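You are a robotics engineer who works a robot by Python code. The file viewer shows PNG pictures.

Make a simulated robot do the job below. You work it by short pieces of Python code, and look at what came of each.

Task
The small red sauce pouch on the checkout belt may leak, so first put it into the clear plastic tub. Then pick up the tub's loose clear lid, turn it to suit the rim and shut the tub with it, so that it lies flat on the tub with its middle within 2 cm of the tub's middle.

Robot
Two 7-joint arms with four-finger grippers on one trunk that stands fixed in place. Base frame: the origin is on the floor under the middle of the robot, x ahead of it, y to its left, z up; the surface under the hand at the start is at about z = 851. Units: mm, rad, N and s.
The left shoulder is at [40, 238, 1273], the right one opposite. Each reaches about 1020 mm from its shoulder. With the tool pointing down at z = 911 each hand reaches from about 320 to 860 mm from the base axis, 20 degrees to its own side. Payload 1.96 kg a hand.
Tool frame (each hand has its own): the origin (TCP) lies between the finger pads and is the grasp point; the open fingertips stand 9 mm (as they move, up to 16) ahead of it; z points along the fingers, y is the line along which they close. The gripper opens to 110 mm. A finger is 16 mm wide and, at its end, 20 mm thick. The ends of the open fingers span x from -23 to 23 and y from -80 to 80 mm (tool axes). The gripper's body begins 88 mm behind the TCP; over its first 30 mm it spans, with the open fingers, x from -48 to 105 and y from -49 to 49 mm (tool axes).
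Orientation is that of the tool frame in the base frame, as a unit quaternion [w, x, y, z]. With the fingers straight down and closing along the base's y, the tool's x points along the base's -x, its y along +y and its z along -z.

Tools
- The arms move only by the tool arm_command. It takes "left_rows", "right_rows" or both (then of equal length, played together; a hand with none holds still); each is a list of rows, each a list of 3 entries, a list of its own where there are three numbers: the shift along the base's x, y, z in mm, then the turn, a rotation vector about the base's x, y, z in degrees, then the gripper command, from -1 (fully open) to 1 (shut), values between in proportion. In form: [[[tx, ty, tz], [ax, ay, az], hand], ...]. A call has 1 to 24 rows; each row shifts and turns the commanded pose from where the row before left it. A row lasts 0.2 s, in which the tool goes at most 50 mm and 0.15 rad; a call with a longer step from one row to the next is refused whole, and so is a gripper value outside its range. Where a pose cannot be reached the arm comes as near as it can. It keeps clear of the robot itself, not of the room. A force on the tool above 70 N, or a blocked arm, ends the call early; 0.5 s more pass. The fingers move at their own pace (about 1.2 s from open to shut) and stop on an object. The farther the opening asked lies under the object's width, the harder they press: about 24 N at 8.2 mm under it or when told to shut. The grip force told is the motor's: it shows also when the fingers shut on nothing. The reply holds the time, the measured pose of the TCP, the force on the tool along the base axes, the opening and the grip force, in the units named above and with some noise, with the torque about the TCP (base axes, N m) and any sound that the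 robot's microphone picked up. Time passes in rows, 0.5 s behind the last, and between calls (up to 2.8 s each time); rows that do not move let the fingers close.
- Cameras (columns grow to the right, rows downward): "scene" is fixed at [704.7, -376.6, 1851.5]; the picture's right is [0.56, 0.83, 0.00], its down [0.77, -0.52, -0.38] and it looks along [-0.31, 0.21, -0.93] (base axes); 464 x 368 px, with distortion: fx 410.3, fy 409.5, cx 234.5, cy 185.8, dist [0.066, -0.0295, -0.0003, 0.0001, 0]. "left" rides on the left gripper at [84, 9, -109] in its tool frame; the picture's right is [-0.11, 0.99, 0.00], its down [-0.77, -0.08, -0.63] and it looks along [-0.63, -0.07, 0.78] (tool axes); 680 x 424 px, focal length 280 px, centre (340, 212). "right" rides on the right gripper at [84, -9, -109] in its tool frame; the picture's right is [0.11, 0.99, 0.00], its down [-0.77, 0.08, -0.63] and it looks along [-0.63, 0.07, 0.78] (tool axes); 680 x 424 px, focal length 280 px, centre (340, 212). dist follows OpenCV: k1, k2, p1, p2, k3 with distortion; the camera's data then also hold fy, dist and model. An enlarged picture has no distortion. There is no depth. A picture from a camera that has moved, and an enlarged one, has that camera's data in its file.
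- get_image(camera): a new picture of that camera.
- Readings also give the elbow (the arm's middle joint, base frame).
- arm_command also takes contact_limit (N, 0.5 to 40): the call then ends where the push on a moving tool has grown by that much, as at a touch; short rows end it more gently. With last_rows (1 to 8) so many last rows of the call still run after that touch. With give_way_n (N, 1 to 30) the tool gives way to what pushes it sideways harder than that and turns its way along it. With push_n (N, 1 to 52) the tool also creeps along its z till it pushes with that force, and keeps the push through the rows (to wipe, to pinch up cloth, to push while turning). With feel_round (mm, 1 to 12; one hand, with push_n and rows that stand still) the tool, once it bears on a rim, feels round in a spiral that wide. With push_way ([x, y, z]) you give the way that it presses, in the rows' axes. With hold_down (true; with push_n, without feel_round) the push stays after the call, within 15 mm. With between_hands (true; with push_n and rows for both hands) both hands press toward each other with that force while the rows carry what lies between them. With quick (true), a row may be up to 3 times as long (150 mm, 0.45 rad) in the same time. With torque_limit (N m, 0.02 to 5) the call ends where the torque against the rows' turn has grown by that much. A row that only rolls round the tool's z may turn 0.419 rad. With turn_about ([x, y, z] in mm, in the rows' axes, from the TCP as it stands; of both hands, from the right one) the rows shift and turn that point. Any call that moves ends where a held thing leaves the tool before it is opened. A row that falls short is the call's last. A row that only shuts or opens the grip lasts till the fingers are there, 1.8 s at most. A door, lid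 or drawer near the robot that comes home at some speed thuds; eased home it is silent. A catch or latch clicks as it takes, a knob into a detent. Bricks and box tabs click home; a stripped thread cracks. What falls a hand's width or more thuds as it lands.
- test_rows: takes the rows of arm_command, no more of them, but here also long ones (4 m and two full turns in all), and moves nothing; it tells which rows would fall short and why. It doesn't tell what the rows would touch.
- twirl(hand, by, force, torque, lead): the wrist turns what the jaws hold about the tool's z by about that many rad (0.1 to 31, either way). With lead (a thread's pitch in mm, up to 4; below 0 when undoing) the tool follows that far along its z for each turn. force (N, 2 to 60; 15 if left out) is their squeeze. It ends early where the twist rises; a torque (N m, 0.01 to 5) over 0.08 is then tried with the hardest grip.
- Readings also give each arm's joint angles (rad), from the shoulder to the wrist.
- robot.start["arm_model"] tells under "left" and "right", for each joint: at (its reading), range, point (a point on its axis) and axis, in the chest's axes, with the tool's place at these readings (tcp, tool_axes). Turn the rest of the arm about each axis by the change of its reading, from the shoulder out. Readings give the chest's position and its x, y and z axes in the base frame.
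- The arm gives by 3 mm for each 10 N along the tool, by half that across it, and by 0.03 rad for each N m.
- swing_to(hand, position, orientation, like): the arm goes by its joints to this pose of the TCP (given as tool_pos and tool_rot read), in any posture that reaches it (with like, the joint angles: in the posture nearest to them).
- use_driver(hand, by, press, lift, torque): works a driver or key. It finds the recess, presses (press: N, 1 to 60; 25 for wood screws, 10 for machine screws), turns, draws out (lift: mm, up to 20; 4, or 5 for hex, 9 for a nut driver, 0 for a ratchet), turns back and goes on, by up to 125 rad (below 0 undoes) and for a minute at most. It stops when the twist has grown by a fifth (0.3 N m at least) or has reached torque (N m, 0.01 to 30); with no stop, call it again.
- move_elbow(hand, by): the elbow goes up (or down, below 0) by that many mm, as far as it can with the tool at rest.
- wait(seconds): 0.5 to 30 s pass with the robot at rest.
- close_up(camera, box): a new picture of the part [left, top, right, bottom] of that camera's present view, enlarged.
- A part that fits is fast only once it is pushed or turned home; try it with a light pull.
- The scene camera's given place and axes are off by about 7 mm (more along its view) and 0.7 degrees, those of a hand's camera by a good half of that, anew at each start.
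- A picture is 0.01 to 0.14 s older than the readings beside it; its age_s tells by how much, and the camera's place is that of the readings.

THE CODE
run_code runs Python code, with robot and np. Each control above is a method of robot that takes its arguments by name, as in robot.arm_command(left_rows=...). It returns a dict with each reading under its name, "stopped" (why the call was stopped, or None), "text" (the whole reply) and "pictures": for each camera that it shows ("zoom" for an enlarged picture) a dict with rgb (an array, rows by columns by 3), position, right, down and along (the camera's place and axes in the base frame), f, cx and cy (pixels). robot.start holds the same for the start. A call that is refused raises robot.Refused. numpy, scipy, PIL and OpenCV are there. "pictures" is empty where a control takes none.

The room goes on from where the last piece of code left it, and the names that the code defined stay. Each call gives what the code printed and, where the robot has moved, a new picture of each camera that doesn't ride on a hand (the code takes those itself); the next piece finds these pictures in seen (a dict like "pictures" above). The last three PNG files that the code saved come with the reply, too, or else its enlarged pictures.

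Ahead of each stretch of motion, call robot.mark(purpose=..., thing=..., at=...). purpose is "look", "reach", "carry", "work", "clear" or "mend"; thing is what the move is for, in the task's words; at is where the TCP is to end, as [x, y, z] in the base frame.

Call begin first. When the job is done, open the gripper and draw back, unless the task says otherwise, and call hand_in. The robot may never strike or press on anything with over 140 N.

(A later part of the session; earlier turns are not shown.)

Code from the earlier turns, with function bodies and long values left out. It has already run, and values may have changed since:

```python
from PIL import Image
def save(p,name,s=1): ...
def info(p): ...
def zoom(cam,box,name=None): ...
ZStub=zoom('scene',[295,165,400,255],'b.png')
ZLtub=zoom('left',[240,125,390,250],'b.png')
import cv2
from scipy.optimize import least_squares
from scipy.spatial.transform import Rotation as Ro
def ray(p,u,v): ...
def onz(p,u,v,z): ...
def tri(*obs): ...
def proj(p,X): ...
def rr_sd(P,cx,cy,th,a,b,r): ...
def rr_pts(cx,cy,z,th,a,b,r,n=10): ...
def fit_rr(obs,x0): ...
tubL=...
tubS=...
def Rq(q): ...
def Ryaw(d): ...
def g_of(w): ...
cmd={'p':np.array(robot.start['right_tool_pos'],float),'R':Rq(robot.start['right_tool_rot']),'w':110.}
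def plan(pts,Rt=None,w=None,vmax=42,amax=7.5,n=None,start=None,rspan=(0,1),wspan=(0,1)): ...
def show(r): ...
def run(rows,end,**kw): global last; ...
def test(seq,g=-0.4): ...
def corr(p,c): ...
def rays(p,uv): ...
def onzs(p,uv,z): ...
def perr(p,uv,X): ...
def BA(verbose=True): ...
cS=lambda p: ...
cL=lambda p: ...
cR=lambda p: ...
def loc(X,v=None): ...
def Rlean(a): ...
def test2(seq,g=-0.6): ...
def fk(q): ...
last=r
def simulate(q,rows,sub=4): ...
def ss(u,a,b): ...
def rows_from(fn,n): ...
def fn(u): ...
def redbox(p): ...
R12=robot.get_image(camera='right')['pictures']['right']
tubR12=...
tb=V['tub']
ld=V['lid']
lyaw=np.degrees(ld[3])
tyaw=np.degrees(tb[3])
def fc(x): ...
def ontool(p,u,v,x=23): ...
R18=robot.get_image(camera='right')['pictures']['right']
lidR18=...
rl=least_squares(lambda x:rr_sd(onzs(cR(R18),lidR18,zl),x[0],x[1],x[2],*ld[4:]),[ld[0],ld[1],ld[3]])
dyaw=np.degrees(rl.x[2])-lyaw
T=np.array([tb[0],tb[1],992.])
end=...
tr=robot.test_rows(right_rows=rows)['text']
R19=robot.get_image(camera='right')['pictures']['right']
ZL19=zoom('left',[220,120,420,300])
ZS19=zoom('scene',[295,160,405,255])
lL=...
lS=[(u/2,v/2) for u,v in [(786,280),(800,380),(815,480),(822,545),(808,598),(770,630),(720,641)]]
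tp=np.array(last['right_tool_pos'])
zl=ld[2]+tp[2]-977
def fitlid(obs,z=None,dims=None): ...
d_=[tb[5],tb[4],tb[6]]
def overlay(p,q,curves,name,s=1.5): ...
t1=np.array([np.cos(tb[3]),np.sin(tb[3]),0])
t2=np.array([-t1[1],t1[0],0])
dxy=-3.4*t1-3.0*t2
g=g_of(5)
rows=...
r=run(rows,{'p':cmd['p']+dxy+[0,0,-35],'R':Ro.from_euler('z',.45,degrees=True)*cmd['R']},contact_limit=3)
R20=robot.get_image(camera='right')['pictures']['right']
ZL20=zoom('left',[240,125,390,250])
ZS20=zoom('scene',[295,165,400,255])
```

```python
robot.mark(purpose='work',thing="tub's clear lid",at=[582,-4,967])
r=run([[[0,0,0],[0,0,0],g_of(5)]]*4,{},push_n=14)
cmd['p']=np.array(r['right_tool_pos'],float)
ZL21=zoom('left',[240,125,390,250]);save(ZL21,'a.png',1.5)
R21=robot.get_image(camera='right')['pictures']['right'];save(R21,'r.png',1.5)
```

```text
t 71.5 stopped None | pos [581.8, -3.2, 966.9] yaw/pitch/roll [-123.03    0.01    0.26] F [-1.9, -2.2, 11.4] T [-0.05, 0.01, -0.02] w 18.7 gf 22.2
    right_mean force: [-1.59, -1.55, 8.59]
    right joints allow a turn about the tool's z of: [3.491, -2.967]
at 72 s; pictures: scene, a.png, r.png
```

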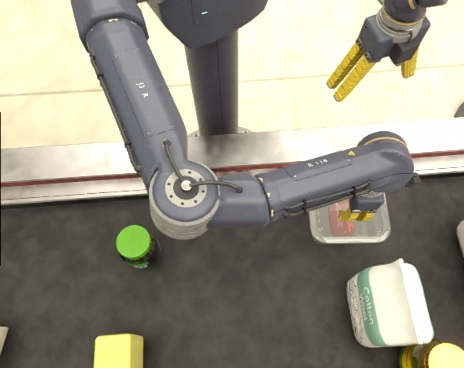

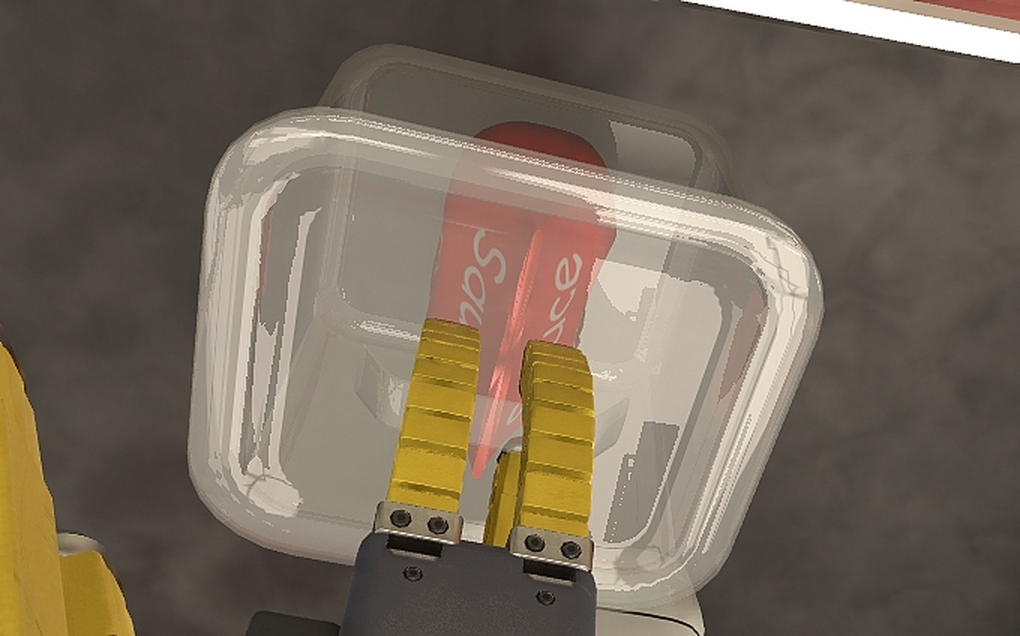

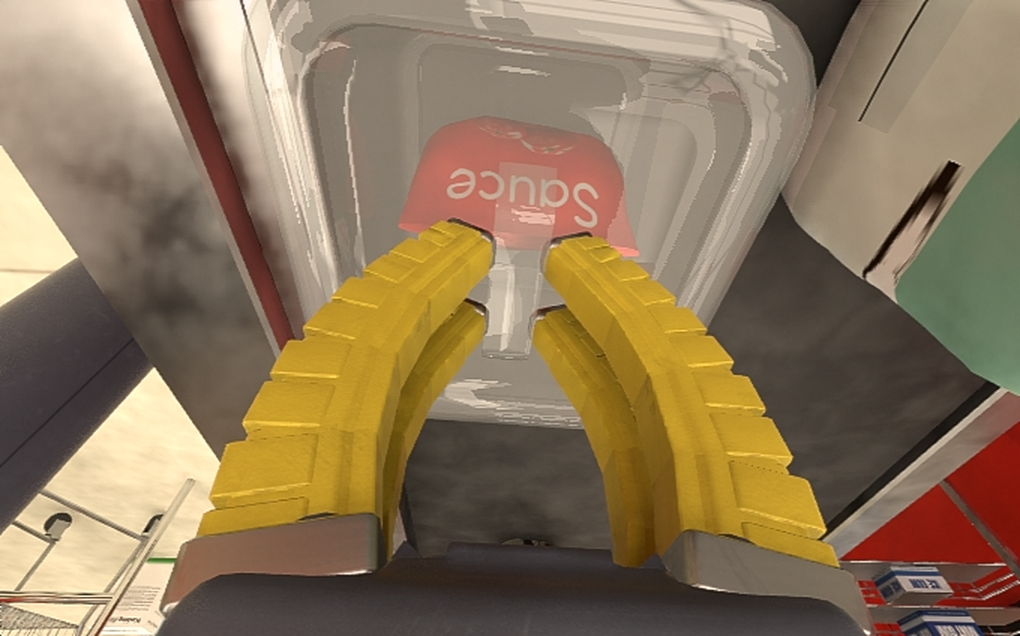

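```python
E=np.array([500,-200,1100.])
robot.mark(purpose='clear',thing="tub's clear lid",at=[float(x) for x in E])
pre=[[[0,0,2.5],[0,0,0],g_of(5)],[[0,0,1],[0,0,0],g_of(30)],[[0,0,0],[0,0,0],g_of(42)],[[0,0,0],[0,0,0],g_of(42)]]
st={'p':cmd['p']+[0,0,3.5],'R':cmd['R'],'w':42}
rows,end,P=plan([st['p']+[0,0,120],E],None,110,vmax=34,start=st,wspan=(.1,.8))
tr=robot.test_rows(right_rows=pre+rows)['text'];print(tr);assert tr.startswith('every')
r=run(pre+rows,end)
ZL22=zoom('left',[240,125,390,250]);save(ZL22,'a.png',1.5)
ZS22=zoom('scene',[295,165,400,255]);save(ZS22,'b.png',2)
L22=robot.get_image(camera='left')['pictures']['left'];save(L22,'l.png',1.5)
```

```text
every row is in reach
t 75.7 stopped None | pos [499.4, -200.5, 1094.0] yaw/pitch/roll [-122.77   -0.36    0.06] F [0.4, -0.3, -0.1] T [0.02, -0.03, -0.02] w 109.4 gf 0.1
    right joints allow a turn about the tool's z of: [3.84, -2.793]
at 76 s; pictures: scene, a.png, b.png, l.png
```

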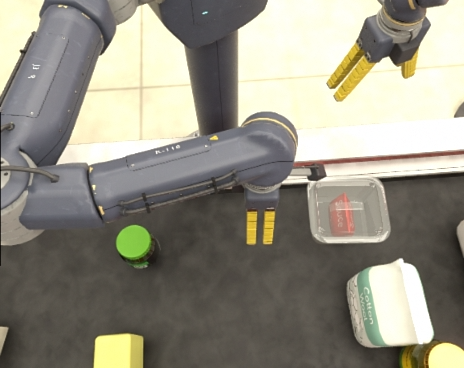

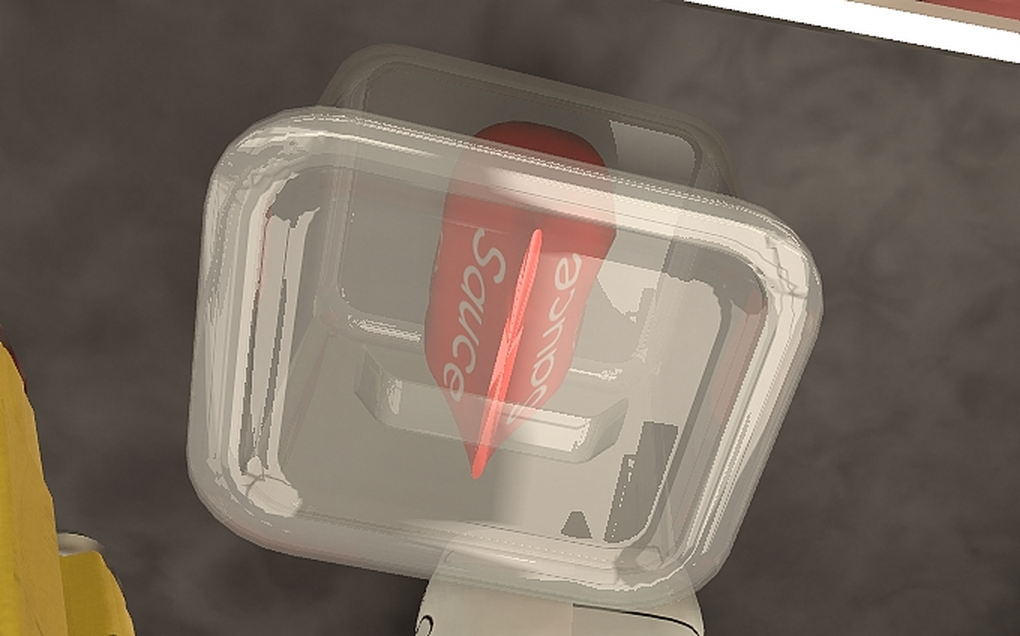

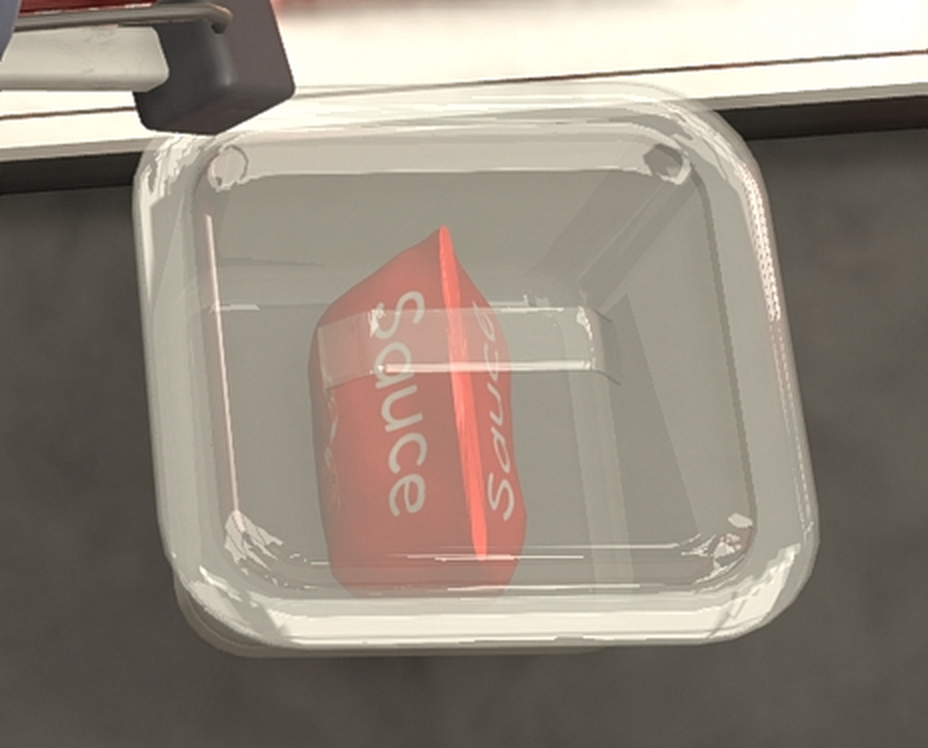

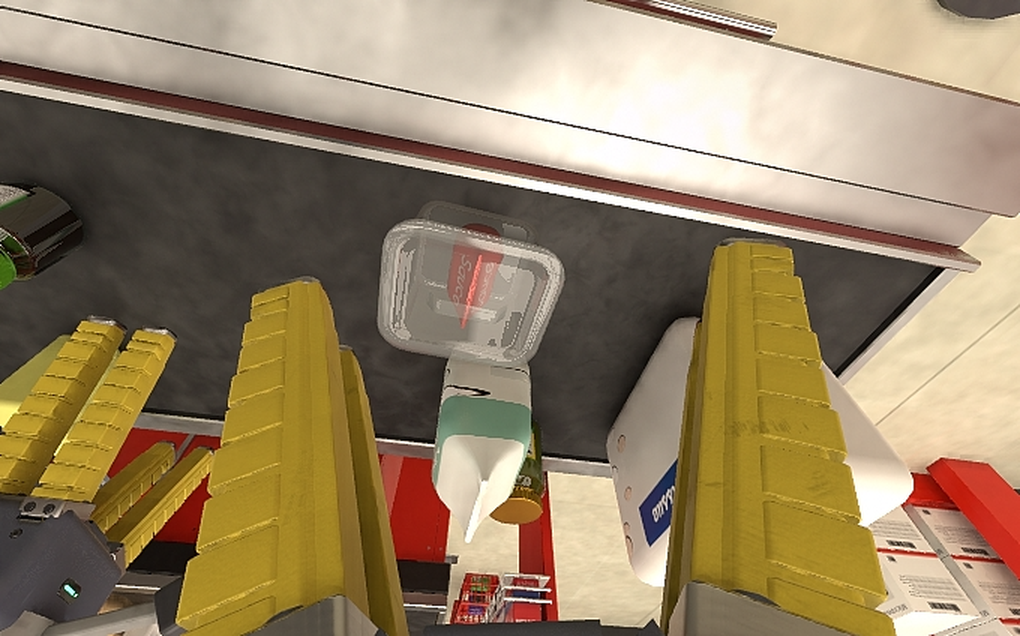

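```python
a,ea=tri((cS(ZS22),326/2,388/2),(cL(ZL22),355/1.5,393/1.5));b,eb=tri((cS(ZS22),621/2,383/2),(cL(ZL22),618/1.5,441/1.5))
print('handle base corners',loc(a),ea,loc(b),eb)
fL=[(u/1.5,v/1.5) for u,v in [(198,290),(187,450),(200,500),(250,545),(340,566),(420,580),(700,592),(722,565),(770,448),(822,315)]]
fS=[(u/2,v/2) for u,v in [(764,185),(790,355),(817,520),(808,585),(765,632),(730,125)]]
fitlid([(cL(ZL22),fL),(cS(ZS22),fS)])
ZSbelt=zoom('scene',[200,245,360,368]);save(ZSbelt,'a.png',1.5)
```

```text
handle base corners [[  9.4 -39.9 949.5]] [0.2, 0.2] [[  8.6  41.2 948.1]] [0.7, 0.7]
[[  1.9  -0.  949.4]] dyaw 0.5 [-0.   0.  -1.5 -0.1  0.7  0.7  0.3  0.1  0.5  0.7 -0.2 -0.8 -0.8 -1.  -0.2 -0.2]
at 76 s; pictures: a.png
```

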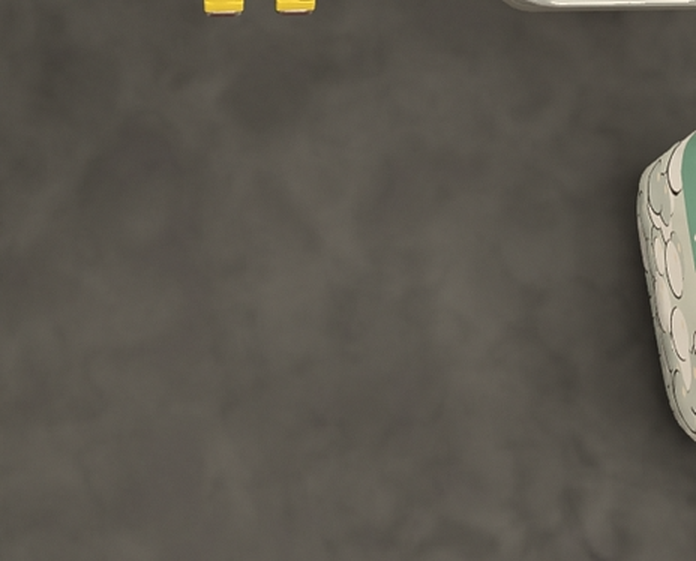

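Request:
hand_in()

```text
Handed in.
```

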